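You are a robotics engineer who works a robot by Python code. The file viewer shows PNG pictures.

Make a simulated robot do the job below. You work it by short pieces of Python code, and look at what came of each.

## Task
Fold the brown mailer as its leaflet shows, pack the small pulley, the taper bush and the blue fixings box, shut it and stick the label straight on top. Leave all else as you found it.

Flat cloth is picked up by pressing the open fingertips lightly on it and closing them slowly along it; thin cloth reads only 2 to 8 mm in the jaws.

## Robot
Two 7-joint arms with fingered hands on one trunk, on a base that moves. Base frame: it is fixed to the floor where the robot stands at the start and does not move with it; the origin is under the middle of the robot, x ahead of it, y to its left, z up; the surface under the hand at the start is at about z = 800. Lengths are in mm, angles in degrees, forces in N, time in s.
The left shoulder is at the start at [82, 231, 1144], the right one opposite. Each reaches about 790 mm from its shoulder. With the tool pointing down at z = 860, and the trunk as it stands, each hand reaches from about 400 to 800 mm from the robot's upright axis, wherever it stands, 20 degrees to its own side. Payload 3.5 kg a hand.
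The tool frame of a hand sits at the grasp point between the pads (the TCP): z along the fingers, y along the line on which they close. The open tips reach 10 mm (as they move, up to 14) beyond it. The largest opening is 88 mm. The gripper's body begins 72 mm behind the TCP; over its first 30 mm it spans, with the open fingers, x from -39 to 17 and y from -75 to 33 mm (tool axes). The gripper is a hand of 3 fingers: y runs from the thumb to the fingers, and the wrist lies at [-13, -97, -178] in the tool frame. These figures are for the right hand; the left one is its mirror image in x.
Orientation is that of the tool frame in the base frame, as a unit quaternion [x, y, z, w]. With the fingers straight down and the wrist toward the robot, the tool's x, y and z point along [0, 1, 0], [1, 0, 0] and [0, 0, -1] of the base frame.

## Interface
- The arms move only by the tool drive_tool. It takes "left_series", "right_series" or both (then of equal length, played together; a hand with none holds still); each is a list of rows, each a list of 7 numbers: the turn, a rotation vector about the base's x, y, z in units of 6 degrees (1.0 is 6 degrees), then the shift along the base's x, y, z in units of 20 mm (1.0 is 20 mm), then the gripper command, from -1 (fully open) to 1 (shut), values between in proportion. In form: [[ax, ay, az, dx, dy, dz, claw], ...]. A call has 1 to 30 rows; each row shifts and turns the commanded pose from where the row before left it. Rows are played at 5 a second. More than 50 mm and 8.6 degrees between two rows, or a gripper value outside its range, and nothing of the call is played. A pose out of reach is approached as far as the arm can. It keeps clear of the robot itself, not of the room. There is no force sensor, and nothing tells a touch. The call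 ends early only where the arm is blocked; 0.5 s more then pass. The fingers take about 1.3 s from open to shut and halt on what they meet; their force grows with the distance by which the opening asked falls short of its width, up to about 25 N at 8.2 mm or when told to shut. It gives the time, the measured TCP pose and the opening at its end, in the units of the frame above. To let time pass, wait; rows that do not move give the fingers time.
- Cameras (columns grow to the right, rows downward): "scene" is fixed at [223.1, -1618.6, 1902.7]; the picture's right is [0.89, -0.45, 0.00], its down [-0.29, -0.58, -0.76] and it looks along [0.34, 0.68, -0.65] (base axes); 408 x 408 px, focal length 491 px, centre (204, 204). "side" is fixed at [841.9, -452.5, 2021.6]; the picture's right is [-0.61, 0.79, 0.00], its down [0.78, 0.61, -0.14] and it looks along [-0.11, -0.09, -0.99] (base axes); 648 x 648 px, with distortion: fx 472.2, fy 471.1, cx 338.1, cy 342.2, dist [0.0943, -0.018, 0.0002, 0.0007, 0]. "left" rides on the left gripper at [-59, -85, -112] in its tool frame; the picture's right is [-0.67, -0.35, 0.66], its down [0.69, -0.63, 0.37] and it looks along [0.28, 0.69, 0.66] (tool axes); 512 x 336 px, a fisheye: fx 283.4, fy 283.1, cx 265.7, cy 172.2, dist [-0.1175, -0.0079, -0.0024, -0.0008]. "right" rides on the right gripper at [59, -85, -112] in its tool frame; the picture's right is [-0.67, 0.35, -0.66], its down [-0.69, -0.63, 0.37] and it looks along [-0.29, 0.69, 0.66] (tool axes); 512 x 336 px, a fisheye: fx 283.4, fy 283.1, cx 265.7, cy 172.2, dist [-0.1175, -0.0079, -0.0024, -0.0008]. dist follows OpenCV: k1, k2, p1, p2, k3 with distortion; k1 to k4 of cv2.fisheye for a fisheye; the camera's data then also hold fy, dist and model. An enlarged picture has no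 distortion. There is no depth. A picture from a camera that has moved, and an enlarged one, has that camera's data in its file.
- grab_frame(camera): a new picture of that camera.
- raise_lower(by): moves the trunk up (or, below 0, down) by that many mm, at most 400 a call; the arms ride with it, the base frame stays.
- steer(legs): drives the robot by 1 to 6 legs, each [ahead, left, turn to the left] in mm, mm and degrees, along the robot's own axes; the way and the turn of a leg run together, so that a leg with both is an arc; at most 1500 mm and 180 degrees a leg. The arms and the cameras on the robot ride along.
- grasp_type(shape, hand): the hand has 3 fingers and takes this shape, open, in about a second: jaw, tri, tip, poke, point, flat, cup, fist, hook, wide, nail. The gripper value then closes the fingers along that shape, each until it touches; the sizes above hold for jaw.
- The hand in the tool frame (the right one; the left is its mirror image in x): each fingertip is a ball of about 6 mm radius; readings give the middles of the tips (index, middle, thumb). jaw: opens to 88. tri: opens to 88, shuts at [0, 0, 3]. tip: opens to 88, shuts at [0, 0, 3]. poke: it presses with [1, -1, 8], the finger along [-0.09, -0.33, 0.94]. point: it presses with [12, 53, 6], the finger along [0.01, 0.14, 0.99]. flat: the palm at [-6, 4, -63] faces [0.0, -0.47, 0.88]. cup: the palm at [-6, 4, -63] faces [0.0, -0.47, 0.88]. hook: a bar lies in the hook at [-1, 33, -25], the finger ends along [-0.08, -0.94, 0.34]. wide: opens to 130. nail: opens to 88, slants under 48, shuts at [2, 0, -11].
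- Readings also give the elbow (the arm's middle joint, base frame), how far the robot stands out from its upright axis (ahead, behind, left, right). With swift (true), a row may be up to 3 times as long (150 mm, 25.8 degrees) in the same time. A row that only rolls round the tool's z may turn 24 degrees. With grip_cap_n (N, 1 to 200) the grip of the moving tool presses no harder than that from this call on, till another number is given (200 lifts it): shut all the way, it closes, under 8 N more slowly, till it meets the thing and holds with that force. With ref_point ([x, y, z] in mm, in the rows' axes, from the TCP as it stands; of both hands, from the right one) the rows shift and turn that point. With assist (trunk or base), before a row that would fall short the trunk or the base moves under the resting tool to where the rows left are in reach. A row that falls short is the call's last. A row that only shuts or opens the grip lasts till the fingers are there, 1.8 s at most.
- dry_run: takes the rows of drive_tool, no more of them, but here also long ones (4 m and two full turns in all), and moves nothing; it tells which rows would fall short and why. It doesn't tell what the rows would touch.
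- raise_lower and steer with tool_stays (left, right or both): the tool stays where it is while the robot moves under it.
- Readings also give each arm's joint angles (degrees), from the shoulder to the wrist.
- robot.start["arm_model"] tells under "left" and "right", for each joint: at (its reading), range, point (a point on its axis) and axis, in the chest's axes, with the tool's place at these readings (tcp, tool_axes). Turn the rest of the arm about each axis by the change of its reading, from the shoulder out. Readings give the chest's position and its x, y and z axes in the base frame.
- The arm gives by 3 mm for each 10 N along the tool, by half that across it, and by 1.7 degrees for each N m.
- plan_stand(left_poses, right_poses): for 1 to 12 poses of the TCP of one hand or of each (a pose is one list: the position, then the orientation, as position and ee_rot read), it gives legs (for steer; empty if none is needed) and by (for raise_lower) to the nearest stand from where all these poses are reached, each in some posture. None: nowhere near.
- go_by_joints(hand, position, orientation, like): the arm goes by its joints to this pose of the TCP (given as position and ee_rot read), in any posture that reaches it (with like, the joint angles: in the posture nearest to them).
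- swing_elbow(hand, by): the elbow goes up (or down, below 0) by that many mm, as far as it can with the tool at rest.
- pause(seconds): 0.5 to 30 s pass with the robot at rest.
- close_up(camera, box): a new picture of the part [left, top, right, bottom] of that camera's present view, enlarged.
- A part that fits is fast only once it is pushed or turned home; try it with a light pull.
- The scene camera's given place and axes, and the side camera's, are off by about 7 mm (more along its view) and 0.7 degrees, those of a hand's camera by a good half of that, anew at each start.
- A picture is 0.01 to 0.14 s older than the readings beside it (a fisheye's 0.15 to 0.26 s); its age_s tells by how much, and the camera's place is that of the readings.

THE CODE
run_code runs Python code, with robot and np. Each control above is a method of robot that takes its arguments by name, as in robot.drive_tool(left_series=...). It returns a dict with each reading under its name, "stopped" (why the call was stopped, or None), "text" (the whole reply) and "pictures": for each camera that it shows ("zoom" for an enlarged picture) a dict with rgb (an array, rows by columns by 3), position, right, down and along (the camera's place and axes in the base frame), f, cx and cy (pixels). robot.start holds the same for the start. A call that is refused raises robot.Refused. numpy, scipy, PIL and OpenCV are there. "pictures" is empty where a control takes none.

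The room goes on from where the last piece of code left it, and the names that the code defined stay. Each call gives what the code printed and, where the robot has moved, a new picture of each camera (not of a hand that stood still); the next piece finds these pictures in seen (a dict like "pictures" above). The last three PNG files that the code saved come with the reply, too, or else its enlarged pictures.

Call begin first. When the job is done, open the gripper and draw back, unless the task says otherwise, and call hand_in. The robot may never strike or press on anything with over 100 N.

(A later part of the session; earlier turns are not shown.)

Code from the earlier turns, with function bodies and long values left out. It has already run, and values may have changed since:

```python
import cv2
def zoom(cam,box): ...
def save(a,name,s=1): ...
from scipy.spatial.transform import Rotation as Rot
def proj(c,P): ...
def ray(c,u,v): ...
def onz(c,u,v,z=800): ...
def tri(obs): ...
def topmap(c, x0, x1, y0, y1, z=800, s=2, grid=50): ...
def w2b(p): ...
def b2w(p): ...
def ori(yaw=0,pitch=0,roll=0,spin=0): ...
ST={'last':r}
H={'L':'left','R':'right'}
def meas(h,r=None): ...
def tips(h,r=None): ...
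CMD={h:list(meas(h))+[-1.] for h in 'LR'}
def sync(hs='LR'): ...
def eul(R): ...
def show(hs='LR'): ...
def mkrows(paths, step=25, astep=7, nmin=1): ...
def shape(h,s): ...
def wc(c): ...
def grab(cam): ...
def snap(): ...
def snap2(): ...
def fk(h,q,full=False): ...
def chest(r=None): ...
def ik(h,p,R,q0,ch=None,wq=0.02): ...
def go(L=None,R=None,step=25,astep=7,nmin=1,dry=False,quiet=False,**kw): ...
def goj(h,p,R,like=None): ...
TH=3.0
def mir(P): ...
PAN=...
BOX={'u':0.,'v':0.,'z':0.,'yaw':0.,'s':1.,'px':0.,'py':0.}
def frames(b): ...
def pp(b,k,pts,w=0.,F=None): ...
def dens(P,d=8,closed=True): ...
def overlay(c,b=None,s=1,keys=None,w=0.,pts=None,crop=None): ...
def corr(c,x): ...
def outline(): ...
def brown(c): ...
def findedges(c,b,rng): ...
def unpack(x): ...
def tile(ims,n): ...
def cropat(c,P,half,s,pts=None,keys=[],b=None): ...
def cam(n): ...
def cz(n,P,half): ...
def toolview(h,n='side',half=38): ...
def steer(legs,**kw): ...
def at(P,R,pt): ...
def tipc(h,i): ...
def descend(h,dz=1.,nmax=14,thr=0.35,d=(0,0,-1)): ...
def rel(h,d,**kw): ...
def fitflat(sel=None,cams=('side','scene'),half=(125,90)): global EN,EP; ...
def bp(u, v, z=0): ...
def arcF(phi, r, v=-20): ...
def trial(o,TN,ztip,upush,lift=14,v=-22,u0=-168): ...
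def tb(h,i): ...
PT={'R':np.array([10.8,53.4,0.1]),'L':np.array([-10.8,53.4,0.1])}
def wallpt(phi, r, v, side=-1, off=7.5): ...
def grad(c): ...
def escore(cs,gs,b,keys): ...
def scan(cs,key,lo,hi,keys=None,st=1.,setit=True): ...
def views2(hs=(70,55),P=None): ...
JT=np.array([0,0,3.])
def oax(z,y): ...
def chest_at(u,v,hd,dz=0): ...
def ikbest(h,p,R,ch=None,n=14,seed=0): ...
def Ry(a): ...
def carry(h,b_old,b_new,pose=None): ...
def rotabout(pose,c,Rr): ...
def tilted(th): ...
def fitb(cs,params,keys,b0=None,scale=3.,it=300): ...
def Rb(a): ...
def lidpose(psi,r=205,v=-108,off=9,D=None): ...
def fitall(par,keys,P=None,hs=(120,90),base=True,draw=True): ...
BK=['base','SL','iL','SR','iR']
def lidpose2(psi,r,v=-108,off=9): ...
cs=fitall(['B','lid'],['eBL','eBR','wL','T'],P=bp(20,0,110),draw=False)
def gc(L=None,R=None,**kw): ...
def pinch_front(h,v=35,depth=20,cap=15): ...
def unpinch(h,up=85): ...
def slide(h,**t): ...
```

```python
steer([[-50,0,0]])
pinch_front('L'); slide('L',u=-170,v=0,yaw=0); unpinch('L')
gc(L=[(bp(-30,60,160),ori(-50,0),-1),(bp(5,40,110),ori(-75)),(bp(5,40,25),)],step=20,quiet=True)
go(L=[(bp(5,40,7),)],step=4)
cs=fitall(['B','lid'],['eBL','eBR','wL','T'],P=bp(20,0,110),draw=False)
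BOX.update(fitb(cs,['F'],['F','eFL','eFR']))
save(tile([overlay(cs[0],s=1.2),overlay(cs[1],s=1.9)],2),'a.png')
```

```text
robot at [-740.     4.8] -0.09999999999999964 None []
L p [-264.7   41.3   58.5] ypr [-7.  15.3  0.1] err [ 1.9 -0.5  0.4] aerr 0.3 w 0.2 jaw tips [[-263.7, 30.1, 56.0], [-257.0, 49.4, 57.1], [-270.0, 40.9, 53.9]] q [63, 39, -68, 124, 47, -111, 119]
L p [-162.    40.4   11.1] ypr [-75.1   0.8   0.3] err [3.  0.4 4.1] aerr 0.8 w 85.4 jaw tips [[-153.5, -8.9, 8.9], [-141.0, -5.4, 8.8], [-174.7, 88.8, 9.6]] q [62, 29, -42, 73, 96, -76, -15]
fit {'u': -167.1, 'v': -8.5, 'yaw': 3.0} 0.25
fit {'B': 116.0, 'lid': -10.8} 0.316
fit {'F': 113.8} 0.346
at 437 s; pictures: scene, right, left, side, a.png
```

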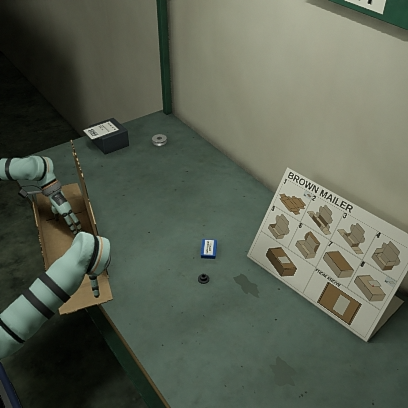

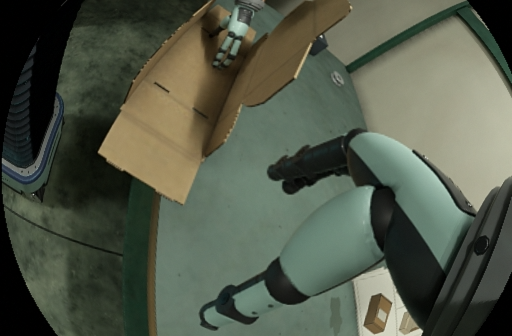

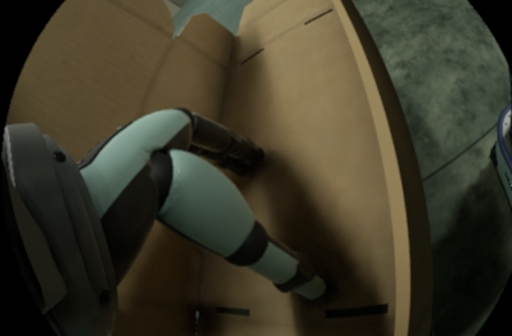

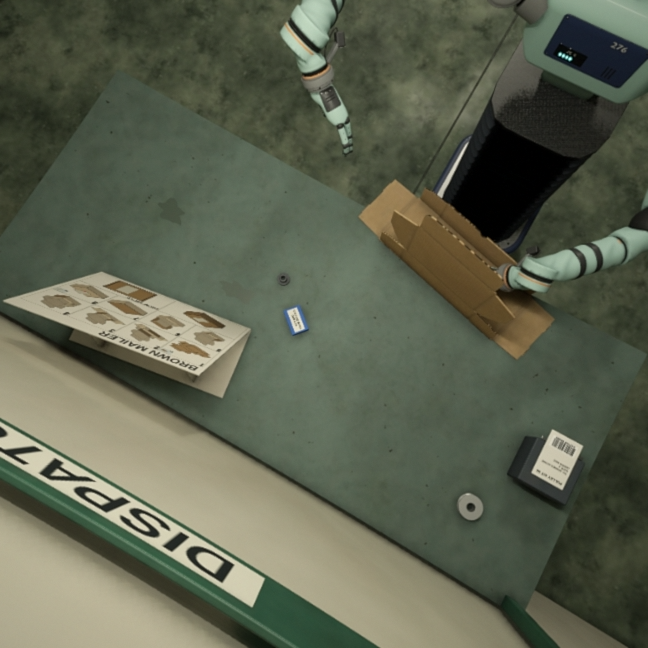

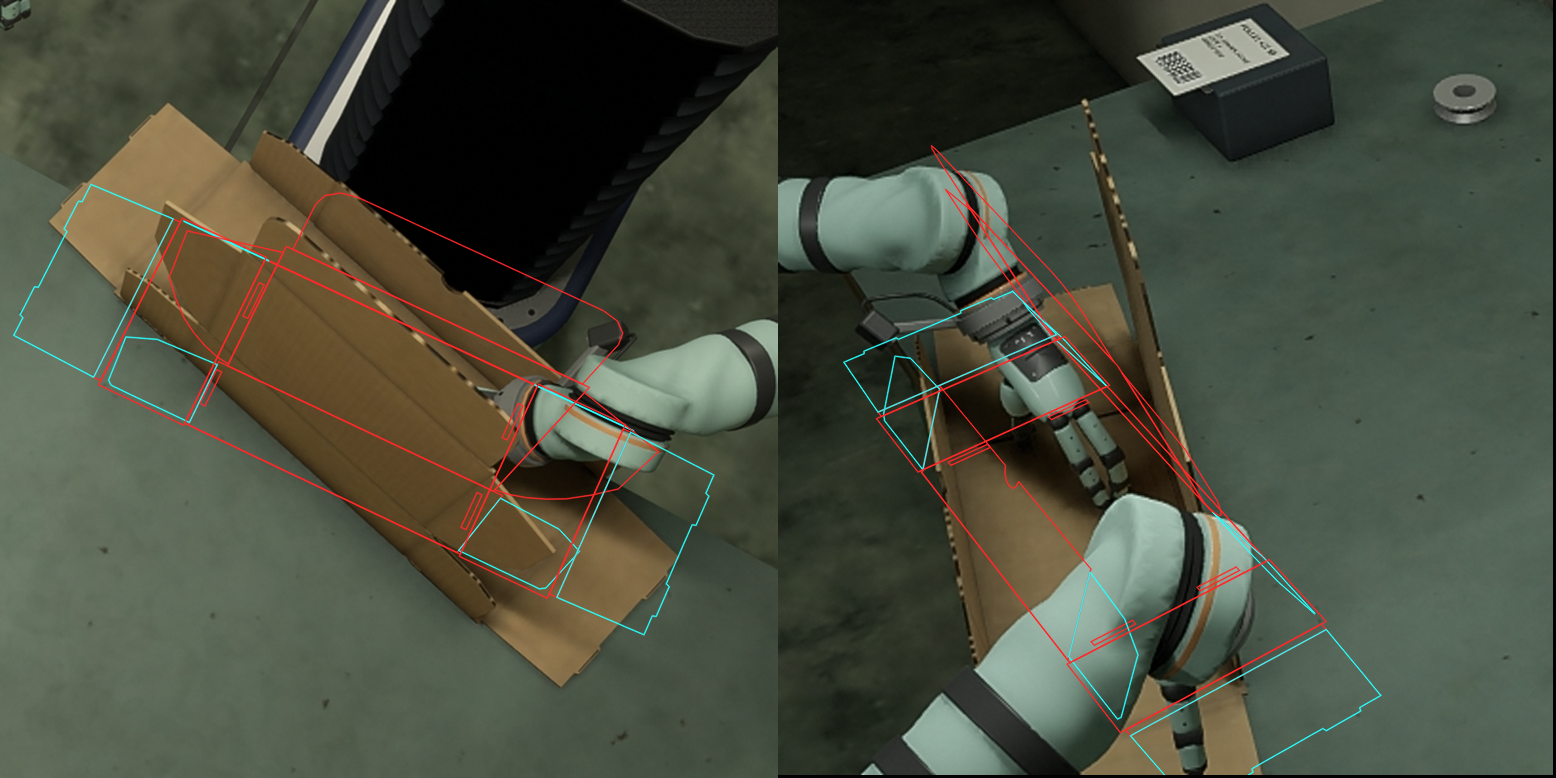

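```python
def gsearch(cs,keys,ru=30,rv=30,ry=20,st=6,sy=2.5):
    gs=[tuple(cv2.GaussianBlur(g,(0,0),3.0)*3 for g in grad(c)) for c in cs]; best=[]
    F=frames(dict(BOX,u=0,v=0,yaw=0)); P=np.vstack([pp(BOX,k,dens(PAN[k][3],8),0,F) for k in keys]); 
    mags=[np.minimum(np.sqrt((gx**2+gy**2).sum(2)),0.8) for gx,gy in gs]
    for y in np.arange(-ry,ry+.1,sy):
        Q=Rot.from_euler('z',BOX['yaw']+y,degrees=True).apply(P)
        for du in np.arange(-ru,ru+.1,st):
            for dv in np.arange(-rv,rv+.1,st):
                s=0
                for c,m in zip(cs,mags):
                    u=np.round(proj(c,Q+[BOX['u']+du,BOX['v']+dv,0])).astype(int); s+=m[np.clip(u[:,1],0,m.shape[0]-1),np.clip(u[:,0],0,m.shape[1]-1)].mean()
                best.append((s,BOX['u']+du,BOX['v']+dv,BOX['yaw']+y))
    s,u,v,y=max(best); BOX.update(u=u,v=v,yaw=y); print('gs',round(s,2),u,v,y)
BOX.update(u=-175,v=0,yaw=-12,B=90.4,lid=2,F=89)
ALL=BK+['eBL','eBR','wL','wR','T','F','eFR']
gsearch(cs,ALL,ry=10,st=4,sy=1.5)
BOX.update(fitb(cs,['u','v','yaw'],BK)); BOX.update(fitb(cs,['B','lid'],['eBL','eBR','wL','wR','T'])); BOX.update(fitb(cs,['F'],['F','eFL','eFR']))
save(tile([overlay(cs[0],s=1.2),overlay(cs[1],s=1.9)],2),'a.png')
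```

```text
gs 1.34 -177.0 -14.0 -14.5
fit {'u': -178.1, 'v': -16.8, 'yaw': -14.6} 0.483
fit {'B': 90.7, 'lid': 0.7} 0.611
fit {'F': 84.4} 0.615
at 437 s; pictures: a.png
```

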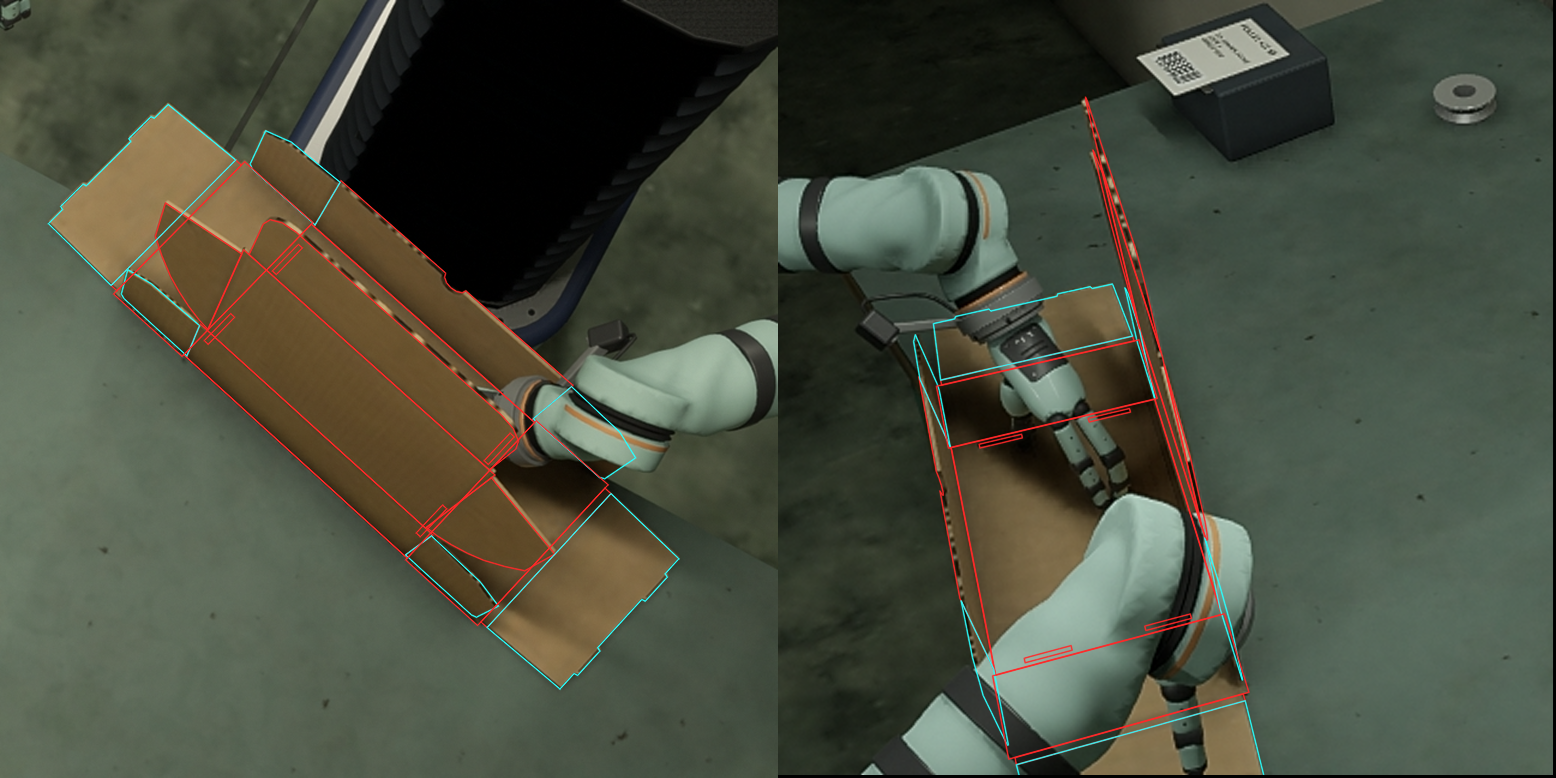

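```python
def bo(yaw=0,pitch=0,roll=0): return ori(yaw+BOX['yaw'],pitch,roll)
rel('L',[0,0,18],quiet=True)
go(L=[(bp(18,30,25),bo(-80))],step=15,quiet=True); go(L=[(bp(18,30,7),)],step=5,quiet=True)
go(R=(None,None,0.8),quiet=True)
gc(R=[at(bp(-170,-250,150),bo(50,25),JT),at(bp(-125,-60,70),bo(45,40),JT),at(wallpt(78,62,-25,off=12),bo(45,40),JT)],quiet=True)
def pushF(phi):
    go(R=[at(wallpt(a,62,-25,off=9),bo(45,40),JT) for a in np.linspace(85,phi,4)],step=8,quiet=True); robot.pause(seconds=0.5)
    cs=views2(); a1=scan(cs,'F',80,150,['F','eFL','eFR'])
    go(R=[at(wallpt(a,62,-25,off=10),bo(45,40),JT) for a in np.linspace(phi,74,4)],step=8,quiet=True); robot.pause(seconds=2)
    cs=views2(); a2=scan(cs,'F',70,110,['F','eFL','eFR'],st=.5); print('pushed',a1,'rest',a2); return cs
cs=pushF(108)
save(overlay(cs[0],s=1.2),'a.png')
```

```text
['right hand would fall short: row 5, 6, 10, 11, 12 (row 5: joint 4 at its end (1 is at the shoulder); short by 8.0 mm and 1.0 degrees; another posture of the arm reaches the last pose; with assist the robot looks for a place from which the rows are in reach)']
Traceback (most recent call last):
  File "code59", line 6, in <module>
    gc(R=[at(bp(-170,-250,150),bo(50,25),JT),at(bp(-125,-60,70),bo(45,40),JT),at(wallpt(78,62,-25,off=12),bo(45,40),JT)],quiet=True)
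    ~~^^^^^^^^^^^^^^^^^^^^^^^^^^^^^^^^^^^^^^^^^^^^^^^^^^^^^^^^^^^^^^^^^^^^^^^^^^^^^^^^^^^^^^^^^^^^^^^^^^^^^^^^^^^^^^^^^^^^^^^^^^^^^^
  File "code56", line 7, in gc
    print([l for l in r['text'].split('\n') if 'fingertips' not in l]); raise RuntimeError('dry run short')
                                                                        ^^^^^^^^^^^^^^^^^^^^^^^^^^^^^^^^^^^
RuntimeError: dry run short
at 443 s; pictures: scene, right, left, side
```

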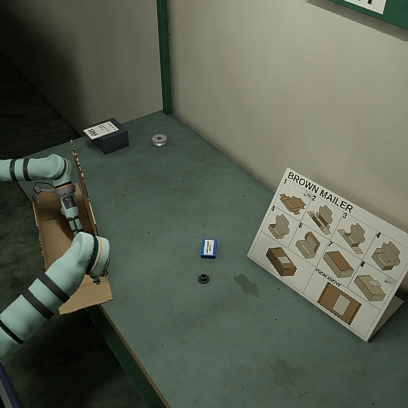

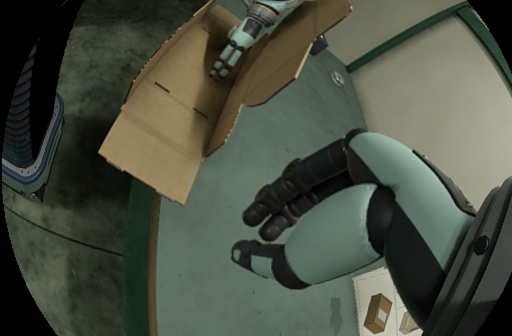

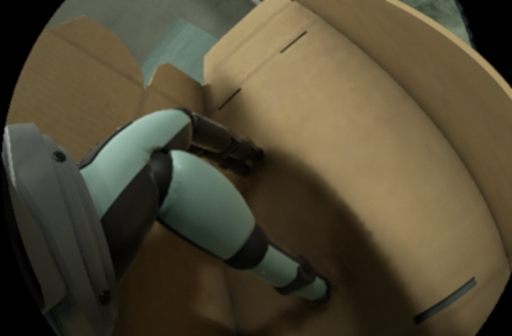

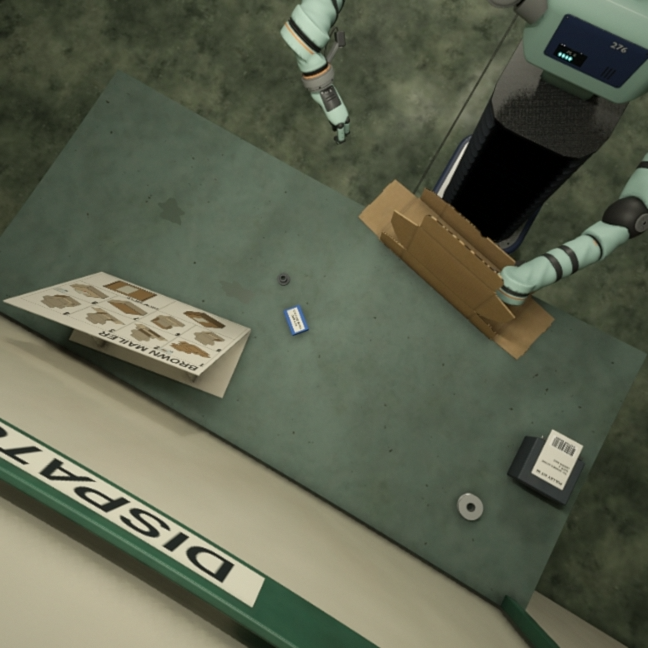

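```python
def handsph(h,shp,g):
    S=[]
    def cap(n,a,b,r,k=4):
        for t in np.linspace(0,1,k): S.append((n,np.array(a,float)*(1-t)+np.array(b,float)*t,r))
    for x in (-11,4): cap('palm',(x,-42,-100),(x,15,-74),13,5)
    for a in np.arange(0,6.28,0.785): S.append(('flange',np.array([-13,-58,-126])+24*np.cos(a)*np.array([1,0,0])+24*np.sin(a)*np.array([0,.8,-.6]),14))
    S.append(('wrist',np.array([-13,-97,-178.]),50)); S.append(('cam',np.array([65,-95,-122.]),22)); cap('camarm',(20,-65,-130),(60,-92,-122),7,3)
    f=np.clip((1-g)/2,0,1); L=lambda a,b: np.array(a,float)*(1-f)+np.array(b,float)*f
    if shp=='jaw':
        th=[(4,-28,-85),L((2,-26,-43),(2,-39,-44)),L((0,-13,-18),(0,-50,-20)),L((0,-6,3),(0,-50,1))]
        ix=[(8,21,-70),L((7,8,-35),(7,35,-36)),L((5,1,-14),(5,43,-15)),L((5,6,3),(5,49,2))]
        md=[(-11,27,-66),L((-10,25,-27),(-10,52,-36)),L((-9,12,-6),(-9,54,-11)),L((-9,6,3),(-9,50,3))]
    elif shp=='point':
        th=[(4,-28,-85),(8,-19,-48),(12,0,-32),(15,25,-24)]; ix=[(8,21,-70),(9,39,-39),(10,46,-19),(11,53,0)]; md=[(-11,27,-66),(-10,20,-27),(-9,-3,-30),(-8,-7,-49)]
    elif shp=='poke':
        th=[(4,-28,-85),(4,-39,-46),(5,-21,-26),(5,-2,-35)]; ix=[(8,21,-70),(5,11,-34),(3,4,-13),(1,0,2)]; md=[(-11,27,-66),(-10,26,-25),(-9,2,-26),(-8,-3,-40)]
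    elif shp=='flat':
        th=[(4,-28,-85),(22,0,-70),(28,24,-55),(33,47,-39)]; ix=[(8,21,-70),(9,50,-46),(10,65,-32),(10,79,-19)]; md=[(-11,27,-66),(-10,60,-45),(-10,78,-28),(-10,89,-17)]
    cap('th1',th[0],th[1],12,4); cap('th2',th[1],th[2],7.5,3); cap('thtip',th[2],th[3],6.3,3)
    for n,F_ in (('ix',ix),('md',md)):
        cap(n+'1',F_[0],F_[1],7,4); cap(n+'2',F_[1],F_[2],6.5,3); cap(n+'tip',F_[2],F_[3],6,3)
    P=np.array([s[1] for s in S],float); 
    if h=='L': P[:,0]*=-1
    return [s[0] for s in S],P,np.array([s[2] for s in S])
def clear(h,p,R,g=-1,shp=None,b=None,skip=()):
    b=b or BOX; N,P,r=handsph(h,shp or ST['last'][H[h]+'_shape'],g); P=p+R.apply(P); F=frames(b); out={}
    for k in PAN:
        if k in skip: continue
        Q=(np.linalg.inv(F[k])@np.c_[P,np.ones(len(P))].T).T; poly=np.array(PAN[k][3],np.float32)
        d2=np.array([max(0,-cv2.pointPolygonTest(poly,(float(q[0]),float(q[1])),True)) for q in Q])
        d=np.hypot(d2,np.maximum(np.abs(Q[:,2])-TH/2,0))-r
        for i in np.where(d<25)[0]: out[(N[i],k)]=min(out.get((N[i],k),99),d[i])
    d=np.hypot(np.maximum(P[:,2],0),np.maximum(-212.5-P[:,0],0))-r
    for i in np.where(d<25)[0]: out[(N[i],'table')]=min(out.get((N[i],'table'),99),d[i])
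    return out
def chk(h,path,lim=5,skip=(),boxes=None,shp=None,start=None):
    old=CMD[h]
    if start is not None: CMD[h]=list(start)
    cur=CMD[h]; res={}
    try:
      for i,wp in enumerate(path):
        _,poses=mkrows({h:[wp]},8,4,1)
        for p,R,g in (poses[h] if boxes is None else poses[h][-1:]):
            for k,d in clear(h,p,R,g,shp,None if boxes is None else boxes[i],skip).items():
                if d<lim and d<res.get(k,(99,))[0]: res[k]=(round(float(d)),i)
        CMD[h]=list(poses[h][-1])
    finally: CMD[h]=old
    print('near',h,{a+'/'+b_:v for (a,b_),v in res.items()})
path=[at([-290,-300,130],ori(50,25),JT),at([-315,-150,110],ori(45,35),JT),at([-315,-100,60],ori(40,40),JT),at(bp(-105,-100,22),ori(35,40),JT),at(bp(-90,-100,22),ori(35,40),JT)]
chk('R',path); go(R=path,dry=True)
print({k:round(v) for k,v in clear('L',*CMD['L']).items() if v<15})
```

```text
near R {'mdtip/F': (-5, 4), 'mdtip/eFR': (4, 2), 'md1/F': (-7, 4), 'md2/F': (-5, 4), 'md1/eFR': (1, 4), 'ixtip/F': (0, 4)}
20 ['every row is in reach']
{('thtip', 'base'): -3, ('ix2', 'base'): 12, ('ixtip', 'base'): -4, ('md2', 'base'): 8, ('mdtip', 'base'): -5, ('wrist', 'lid'): 11, ('wrist', 'wL'): 9, ('thtip', 'table'): 0, ('ixtip', 'table'): -1, ('md2', 'table'): 12, ('mdtip', 'table'): -2}
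at 443 s; pictures: scene, side
```

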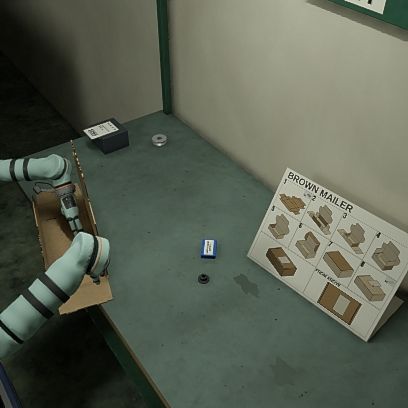

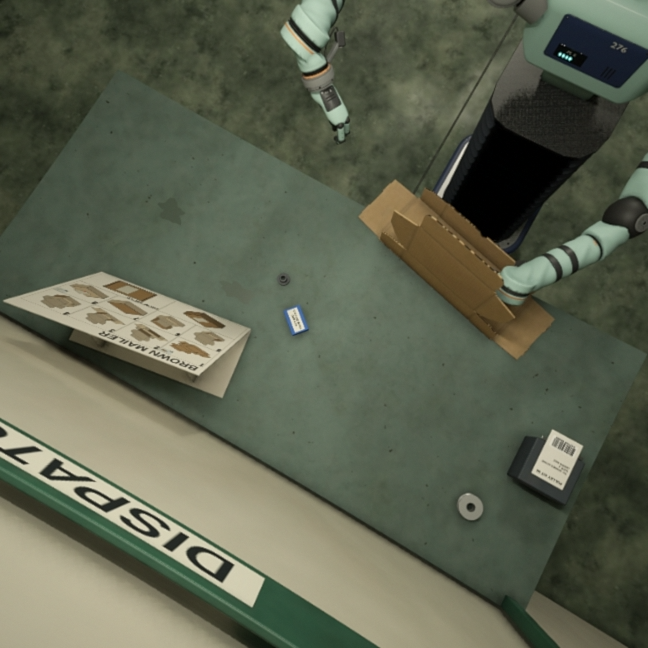

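```python
path[-1]=at(bp(-97,-100,18),ori(35,40),JT); path[-2]=at(bp(-110,-100,18),ori(35,40),JT); path[2]=at([-325,-100,60],ori(40,40),JT)
go(R=path,quiet=True); rel('L',[0,0,2.5],quiet=True)
piv=CMD['L'][0].copy(); Lp=tuple(CMD['L'][:2]); Rp=tuple(CMD['R'][:2])
Rz=lambda a: Rot.from_euler('z',a,degrees=True)
A=np.linspace(0,15,11)[1:]
gc(L=[rotabout(Lp,piv,Rz(a)) for a in A],R=[rotabout(Rp,piv,Rz(a)) for a in A],step=5)
rel('R',[-20,0,0],quiet=True); rel('L',[0,0,-2.5],quiet=True)
c0=piv+Rz(14).apply(bp(0,0,0)-piv); BOX.update(u=c0[0],v=c0[1],yaw=BOX['yaw']+14)
cs=[cz('side',bp(20,0,110),120),cz('scene',bp(20,0,110),90)]
def refit(cs,F_=True,ry=6):
    gsearch(cs,ALL,ru=12,rv=12,ry=ry,st=4,sy=1.5)
    BOX.update(fitb(cs,['u','v','yaw'],BK)); BOX.update(fitb(cs,['B','lid'],['B','lid','wL','wR','T'])); BOX.update(fitb(cs,['F'],['F']))
    save(tile([overlay(cs[0],s=1.2),overlay(cs[1],s=1.9)],2),'a.png')
refit(cs)
```

```text
L p [-150.7    6.3   12.4] ypr [-79.7   0.6   0.1] err [ 2.5 -1.4  2.9] aerr 0.6 w 87.7 jaw tips [[-146.2, -43.5, 10.1], [-132.7, -42.0, 9.7], [-159.4, 55.6, 11.1]] q [67, 22, -43, 62, 99, -78, -22]
R p [-268.1 -127.1   18.7] ypr [50.1 40.3 -0.3] err [ 0.3 -2.5 -1.6] aerr 0.4 w 10.1 jaw tips [[-265.9, -116.7, 22.4], [-253.8, -124.9, 22.9], [-271.6, -132.9, 10.0]] q [23, 58, -40, 115, 65, -6, -12]
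gs 1.34 -159.4436492542683 -26.1599423419204 -6.598077454886997
fit {'u': -162.3, 'v': -25.0, 'yaw': -6.1} 0.491
fit {'B': 88.7, 'lid': 2.3} 0.489
fit {'F': 81.9} 0.662
at 453 s; pictures: scene, right, left, side, a.png
```

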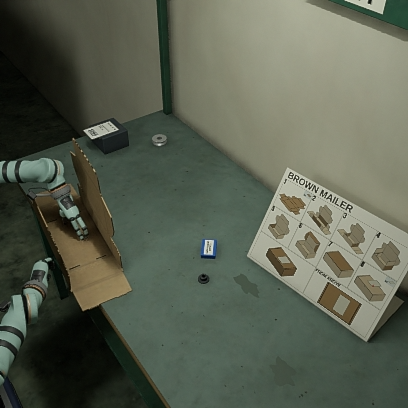

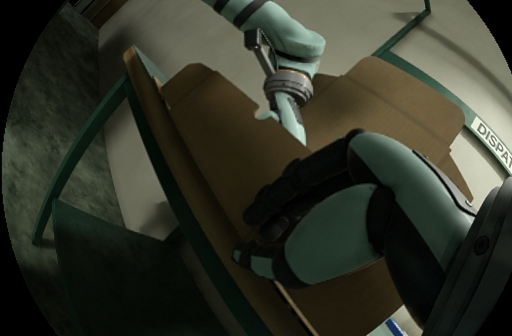

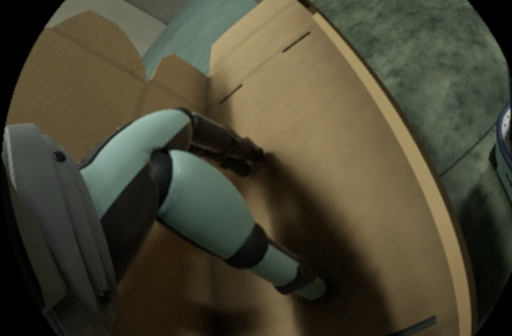

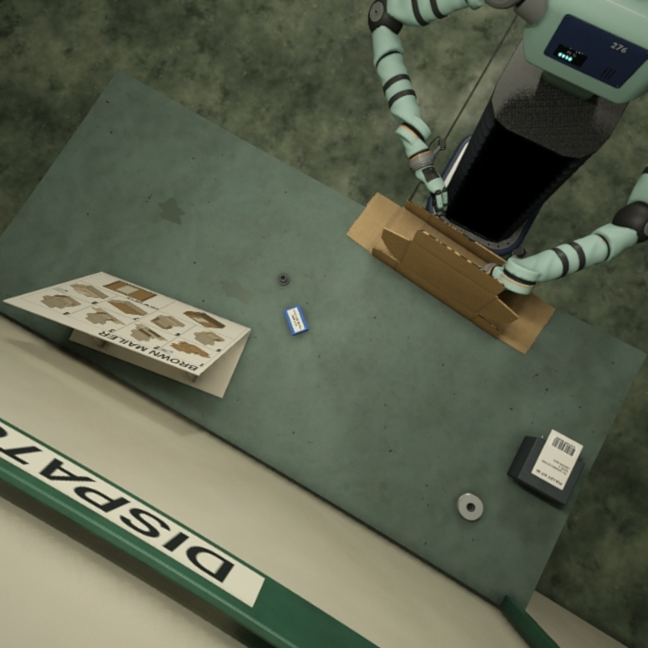

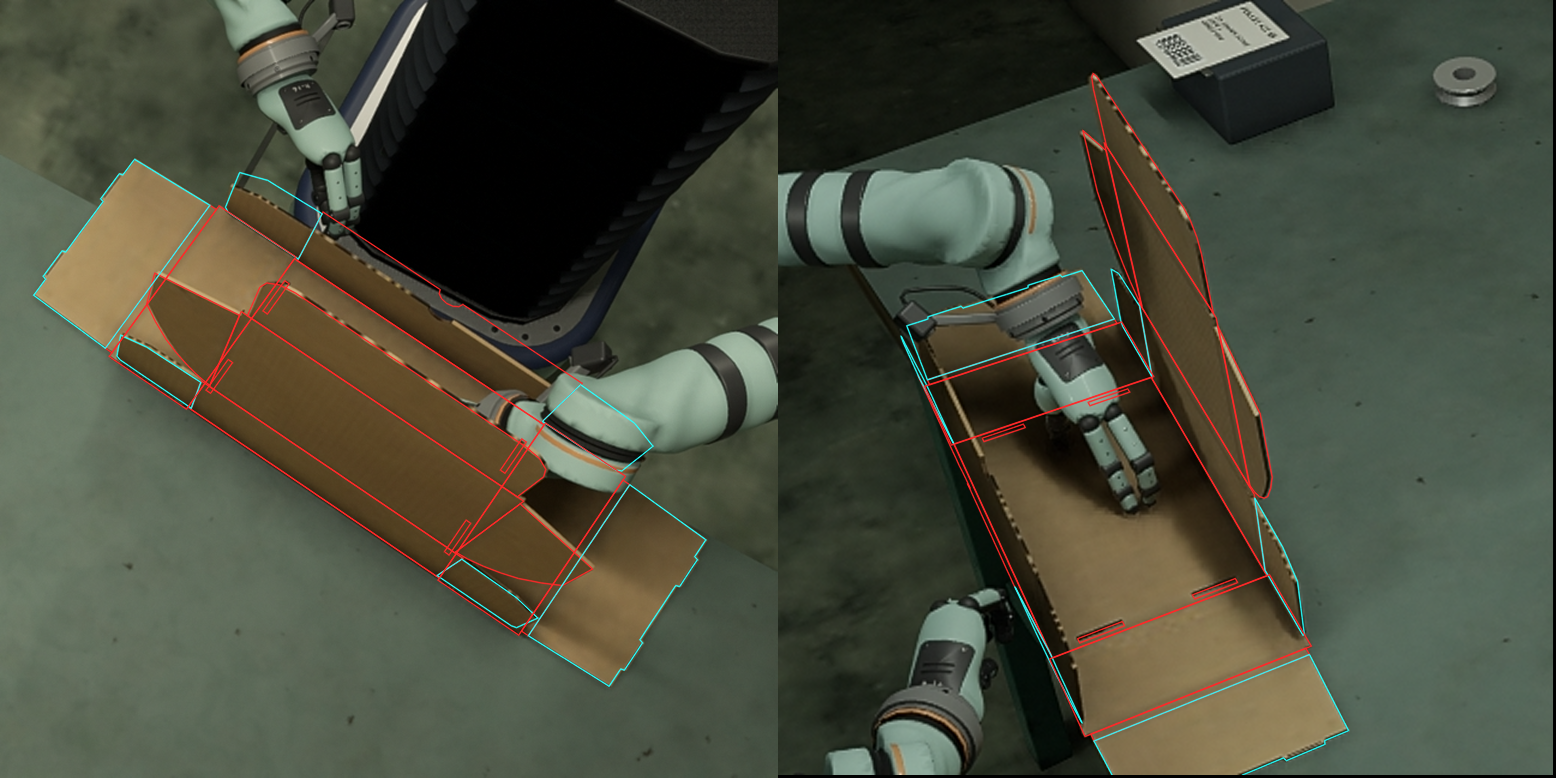

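```python
print('F',scan(cs,'F',75,115,['F','eFR'],st=.5))
gc(R=[(CMD['R'][0]+[-20,0,60],),at(bp(-100,-70,130),bo(50,10),JT)],quiet=True)
shape('R','point')
def wallin(phi,r,v,side=-1): return wallpt(phi,r,v,side,off=-7.5)
o=bo(45,0)
path=[at(bp(-50,-70,120),o,PT['R']),at(bp(-50,-70,68),o,PT['R']),at(wallin(BOX['F'],68,-70),o,PT['R'])]
chk('R',path)
```

```text
F 82.0
near R {'ixtip/F': (-1, 2)}
at 457 s; pictures: scene, right, side
```

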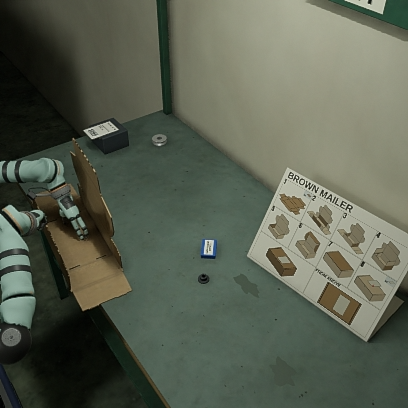

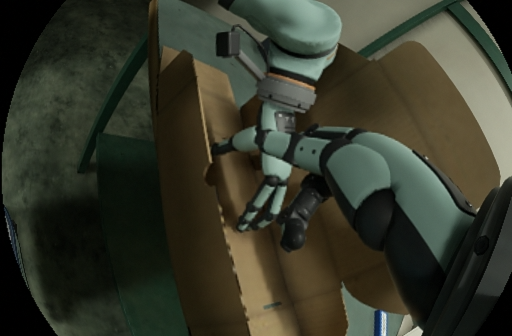

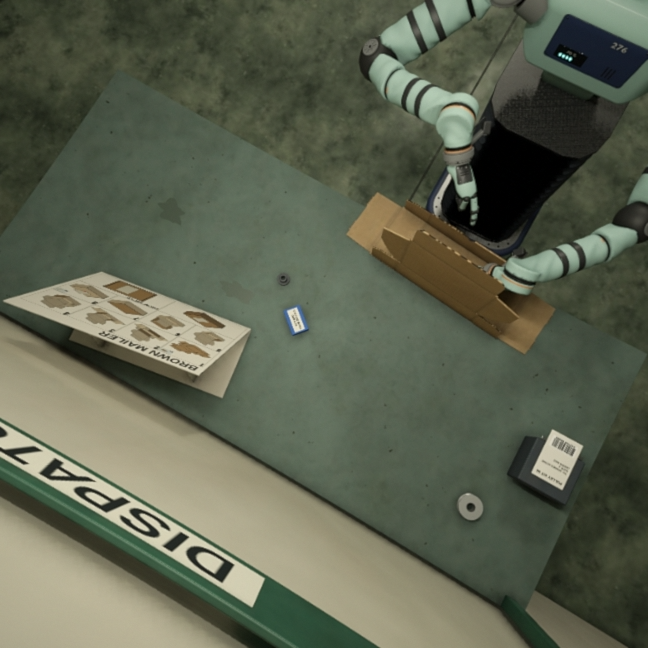

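```python
def measF():
    c=cz('side',bp(-78,-40,60),55); a=scan([c],'F',76,112,['F','eFR'],st=.5); return a,c
a,c=measF(); print(a)
path=[at(bp(-45,-70,120),o,PT['R']),at(bp(-45,-70,68),o,PT['R'])]+[at(wallin(x,68,-70),o,PT['R']) for x in (a,90,84)]
gc(R=path,step=8,quiet=True); print('pulled',measF()[0])
go(R=[at(wallin(100,68,-70),o,PT['R'])],step=8,quiet=True); robot.pause(seconds=1.5)
a,c=measF(); print('rest',a); save(overlay(c,s=1.2,keys=['F','eFR','base']),'a.png')
```

```text
93.5
pulled 81.5
rest 82.0
at 463 s; pictures: scene, right, left, side, a.png
```

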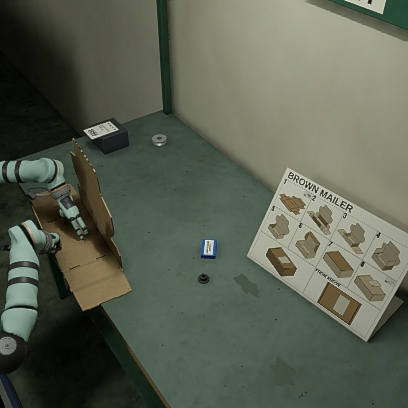

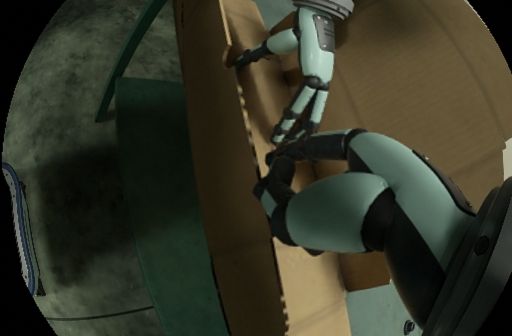

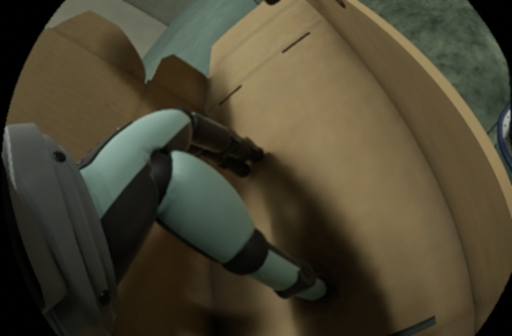

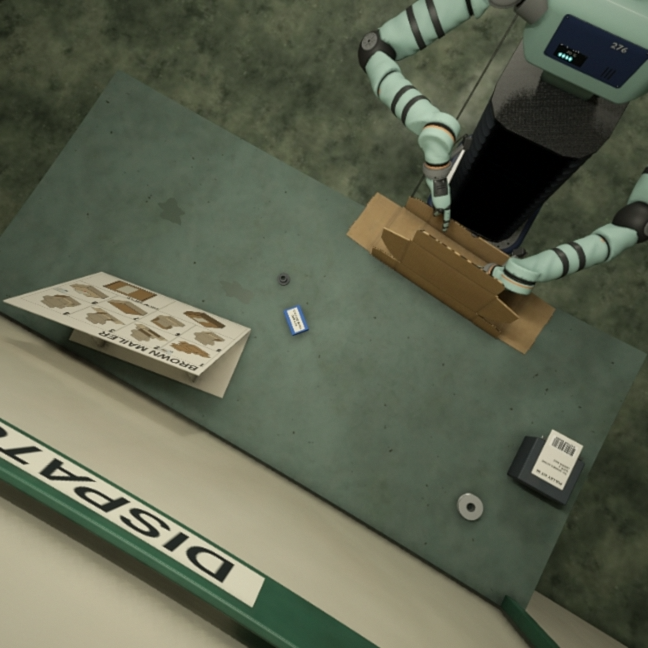

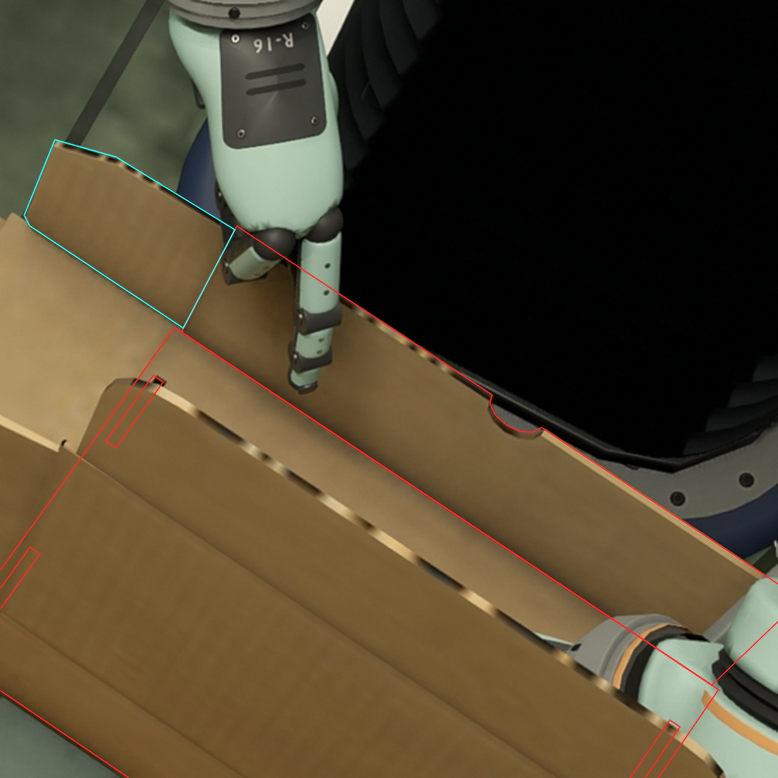

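```python
def earpt(fb,s,th,r=44,z=55,off=7.5):
    # fb=-1 front, +1 back ; s=+1 left, -1 right
    a=np.radians(th); e=np.array([-fb*np.sin(a),s*np.cos(a)]); n=np.array([fb*np.cos(a),s*np.sin(a)])
    q=np.array([fb*78,s*119.5])+r*e+off*n; return bp(q[0],q[1],z)
def earpath(h,fb,thmax=126,z=55,pitch=12,yaws=None):
    s=1 if h=='L' else -1; key='e'+('F' if fb<0 else 'B')+h
    A=list(np.linspace(0,thmax,10)); y0,y1=yaws or ((50,75) if fb<0 else (75,80))
    os_=[bo(-s*(y0+(y1-y0)*a/thmax),pitch) for a in A]
    pre=[at(earpt(fb,s,0,z=z,off=22),os_[0],PT[h])]
    path=[at(earpt(fb,s,a,z=z),o,PT[h]) for a,o in zip(A,os_)]
    boxes=[dict(BOX,**{key:a},F=90,B=90) for a in A]
    back=[at(earpt(fb,s,a,z=z,off=9),o,PT[h]) for a,o in list(zip(A,os_))[::-1] if a>=52]
    return pre,path,back,boxes,key
pre,path,back,boxes,key=earpath('R',-1)
app=[(CMD['R'][0]+[0,0,45],),at(bp(-105,-150,112),pre[0][1],PT['R'])]+pre
chk('R',app); chk('R',path,boxes=boxes); go(R=app+path,dry=True,step=45,astep=8)
pre2,path2,back2,boxes2,key2=earpath('R',1); chk('R',path2,boxes=boxes2)
```

```text
near R {}
near R {'ixtip/eFR': (0, 0)}
16 ['every row is in reach']
near R {'ix2/eBR': (-2, 0), 'ixtip/eBR': (-2, 0)}
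at 463 s; pictures: scene, side
```

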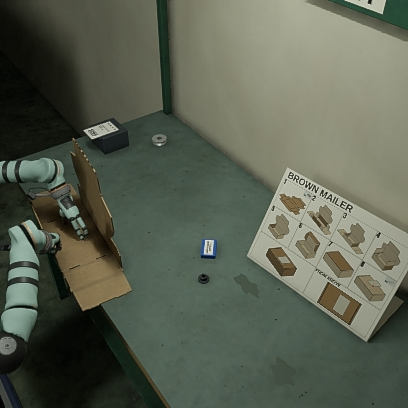

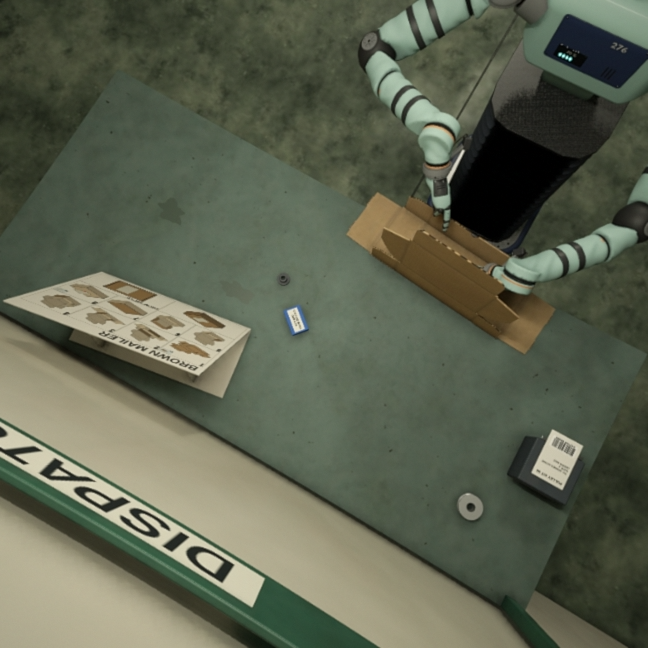

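```python
pre,path,back,boxes,key=earpath('R',-1,z=44)
app=[(CMD['R'][0]+[0,0,45],),at(bp(-105,-150,112),pre[0][1],PT['R'])]+pre
chk('R',path,boxes=boxes)
gc(R=app,quiet=True); go(R=path,step=8)
c1=cz('scene',bp(-20,-110,40),40)
go(R=back,step=10,quiet=True); robot.pause(seconds=1)
c2=cz('scene',bp(-20,-110,40),40); c3=cz('side',bp(-20,-110,40),50)
print(measF()[0]); print(scan([c2,c3],key,55,110))
save(tile([overlay(c1,s=1.4,keys=[]),overlay(c2,s=1.4,keys=['F',key,'base']),overlay(c3,s=.88,keys=['F',key,'base'])],3),'a.png')
```

```text
near R {'ixtip/eFR': (0, 0)}
R p [-218.9 -172.3   34. ] ypr [68.9 12.4 -0.2] err [0.6 0.4 1. ] aerr 0.4 w 0.0 point tips [[-209.0, -112.8, 50.5], [-217.4, -190.3, 80.9], [-225.4, -147.7, 62.0]] q [39, 51, -27, 97, 108, -69, -23]
105.5
100.0
at 480 s; pictures: scene, right, side, a.png
```

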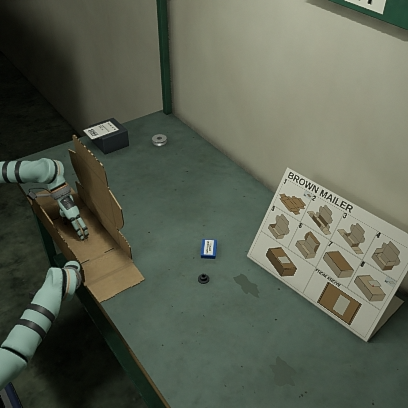

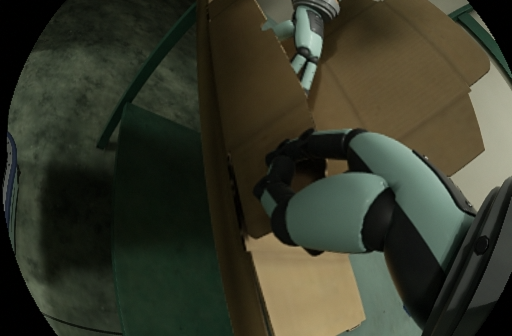

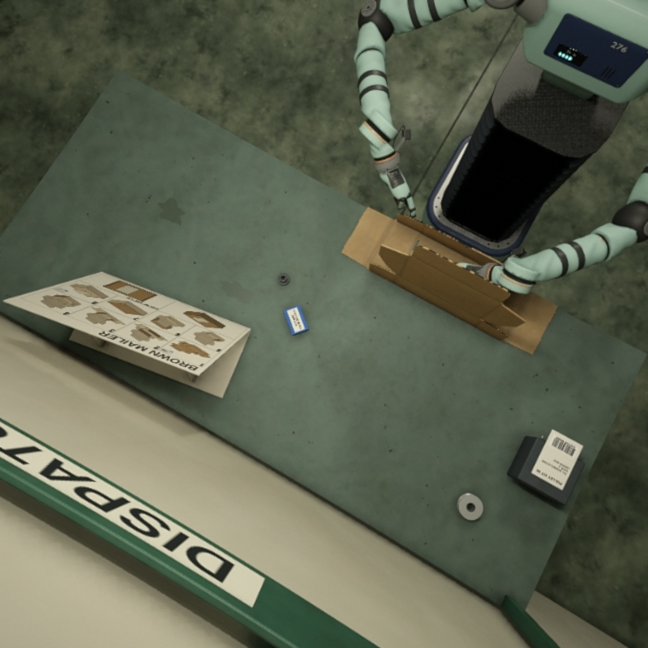

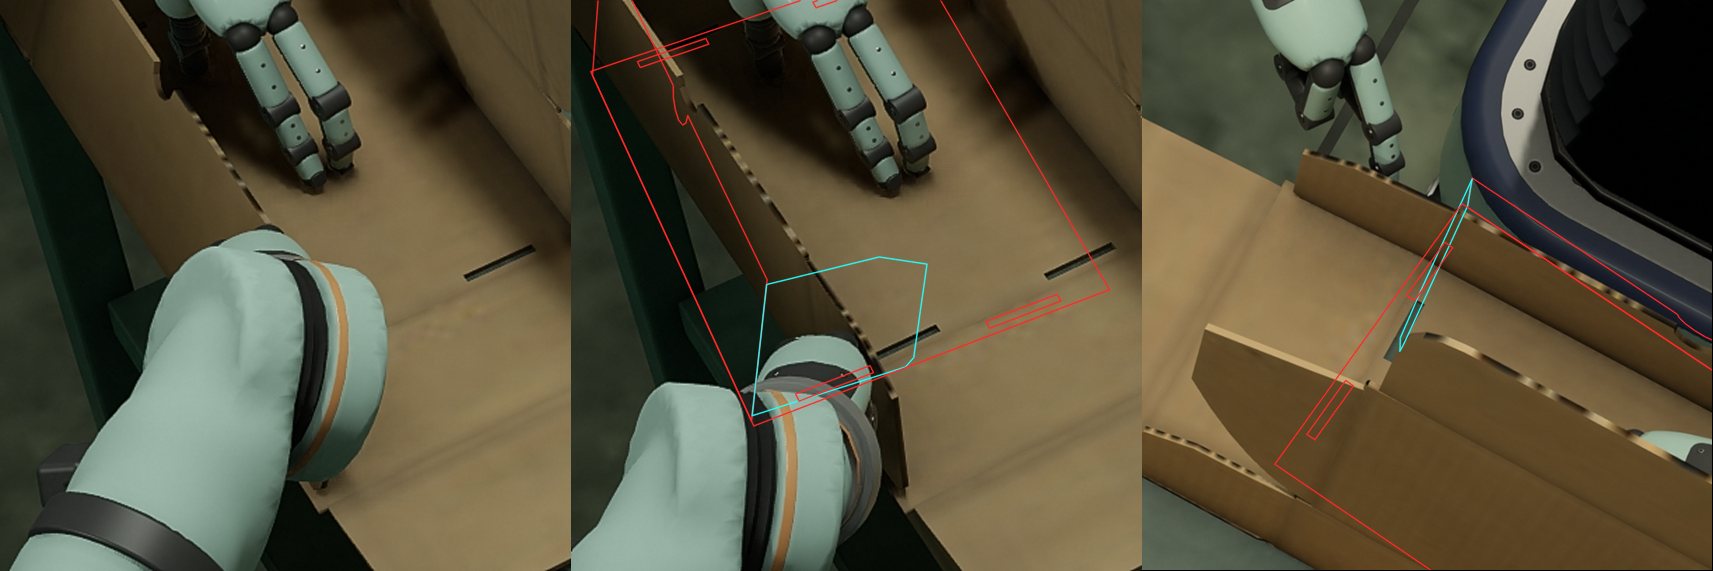

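```python
gc(R=[(CMD['R'][0]+[-25,-10,0],),(CMD['R'][0]+[-25,-10,80],)],quiet=True)
BOX.update(eFR=0,F=97,yaw=BOX['yaw']+6,u=BOX['u']+10)
def refit(hs=(120,90),ry=6,lid=True,draw=True,search=True):
    cs=[cz('side',bp(20,0,110),hs[0]),cz('scene',bp(20,0,110),hs[1])]
    if search: gsearch(cs,BK+(['wL','wR','T'] if lid else []),ru=12,rv=12,ry=ry,st=4,sy=1.5)
    BOX.update(fitb(cs,['u','v','yaw'],BK))
    if lid: BOX.update(fitb(cs,['B','lid'],['B','lid','wL','wR','T']))
    print('F',measF()[0])
    if draw: save(tile([overlay(cs[0],s=1.2),overlay(cs[1],s=1.9)],2),'a.png')
    return cs
cs=refit()
```

```text
gs 1.29 -140.30593342833214 -16.976376850665403 -0.1499036627620285
fit {'u': -141.8, 'v': -17.9, 'yaw': -0.2} 0.492
fit {'B': 89.4, 'lid': 1.9} 0.507
F 112.0
at 489 s; pictures: scene, right, side, a.png
```

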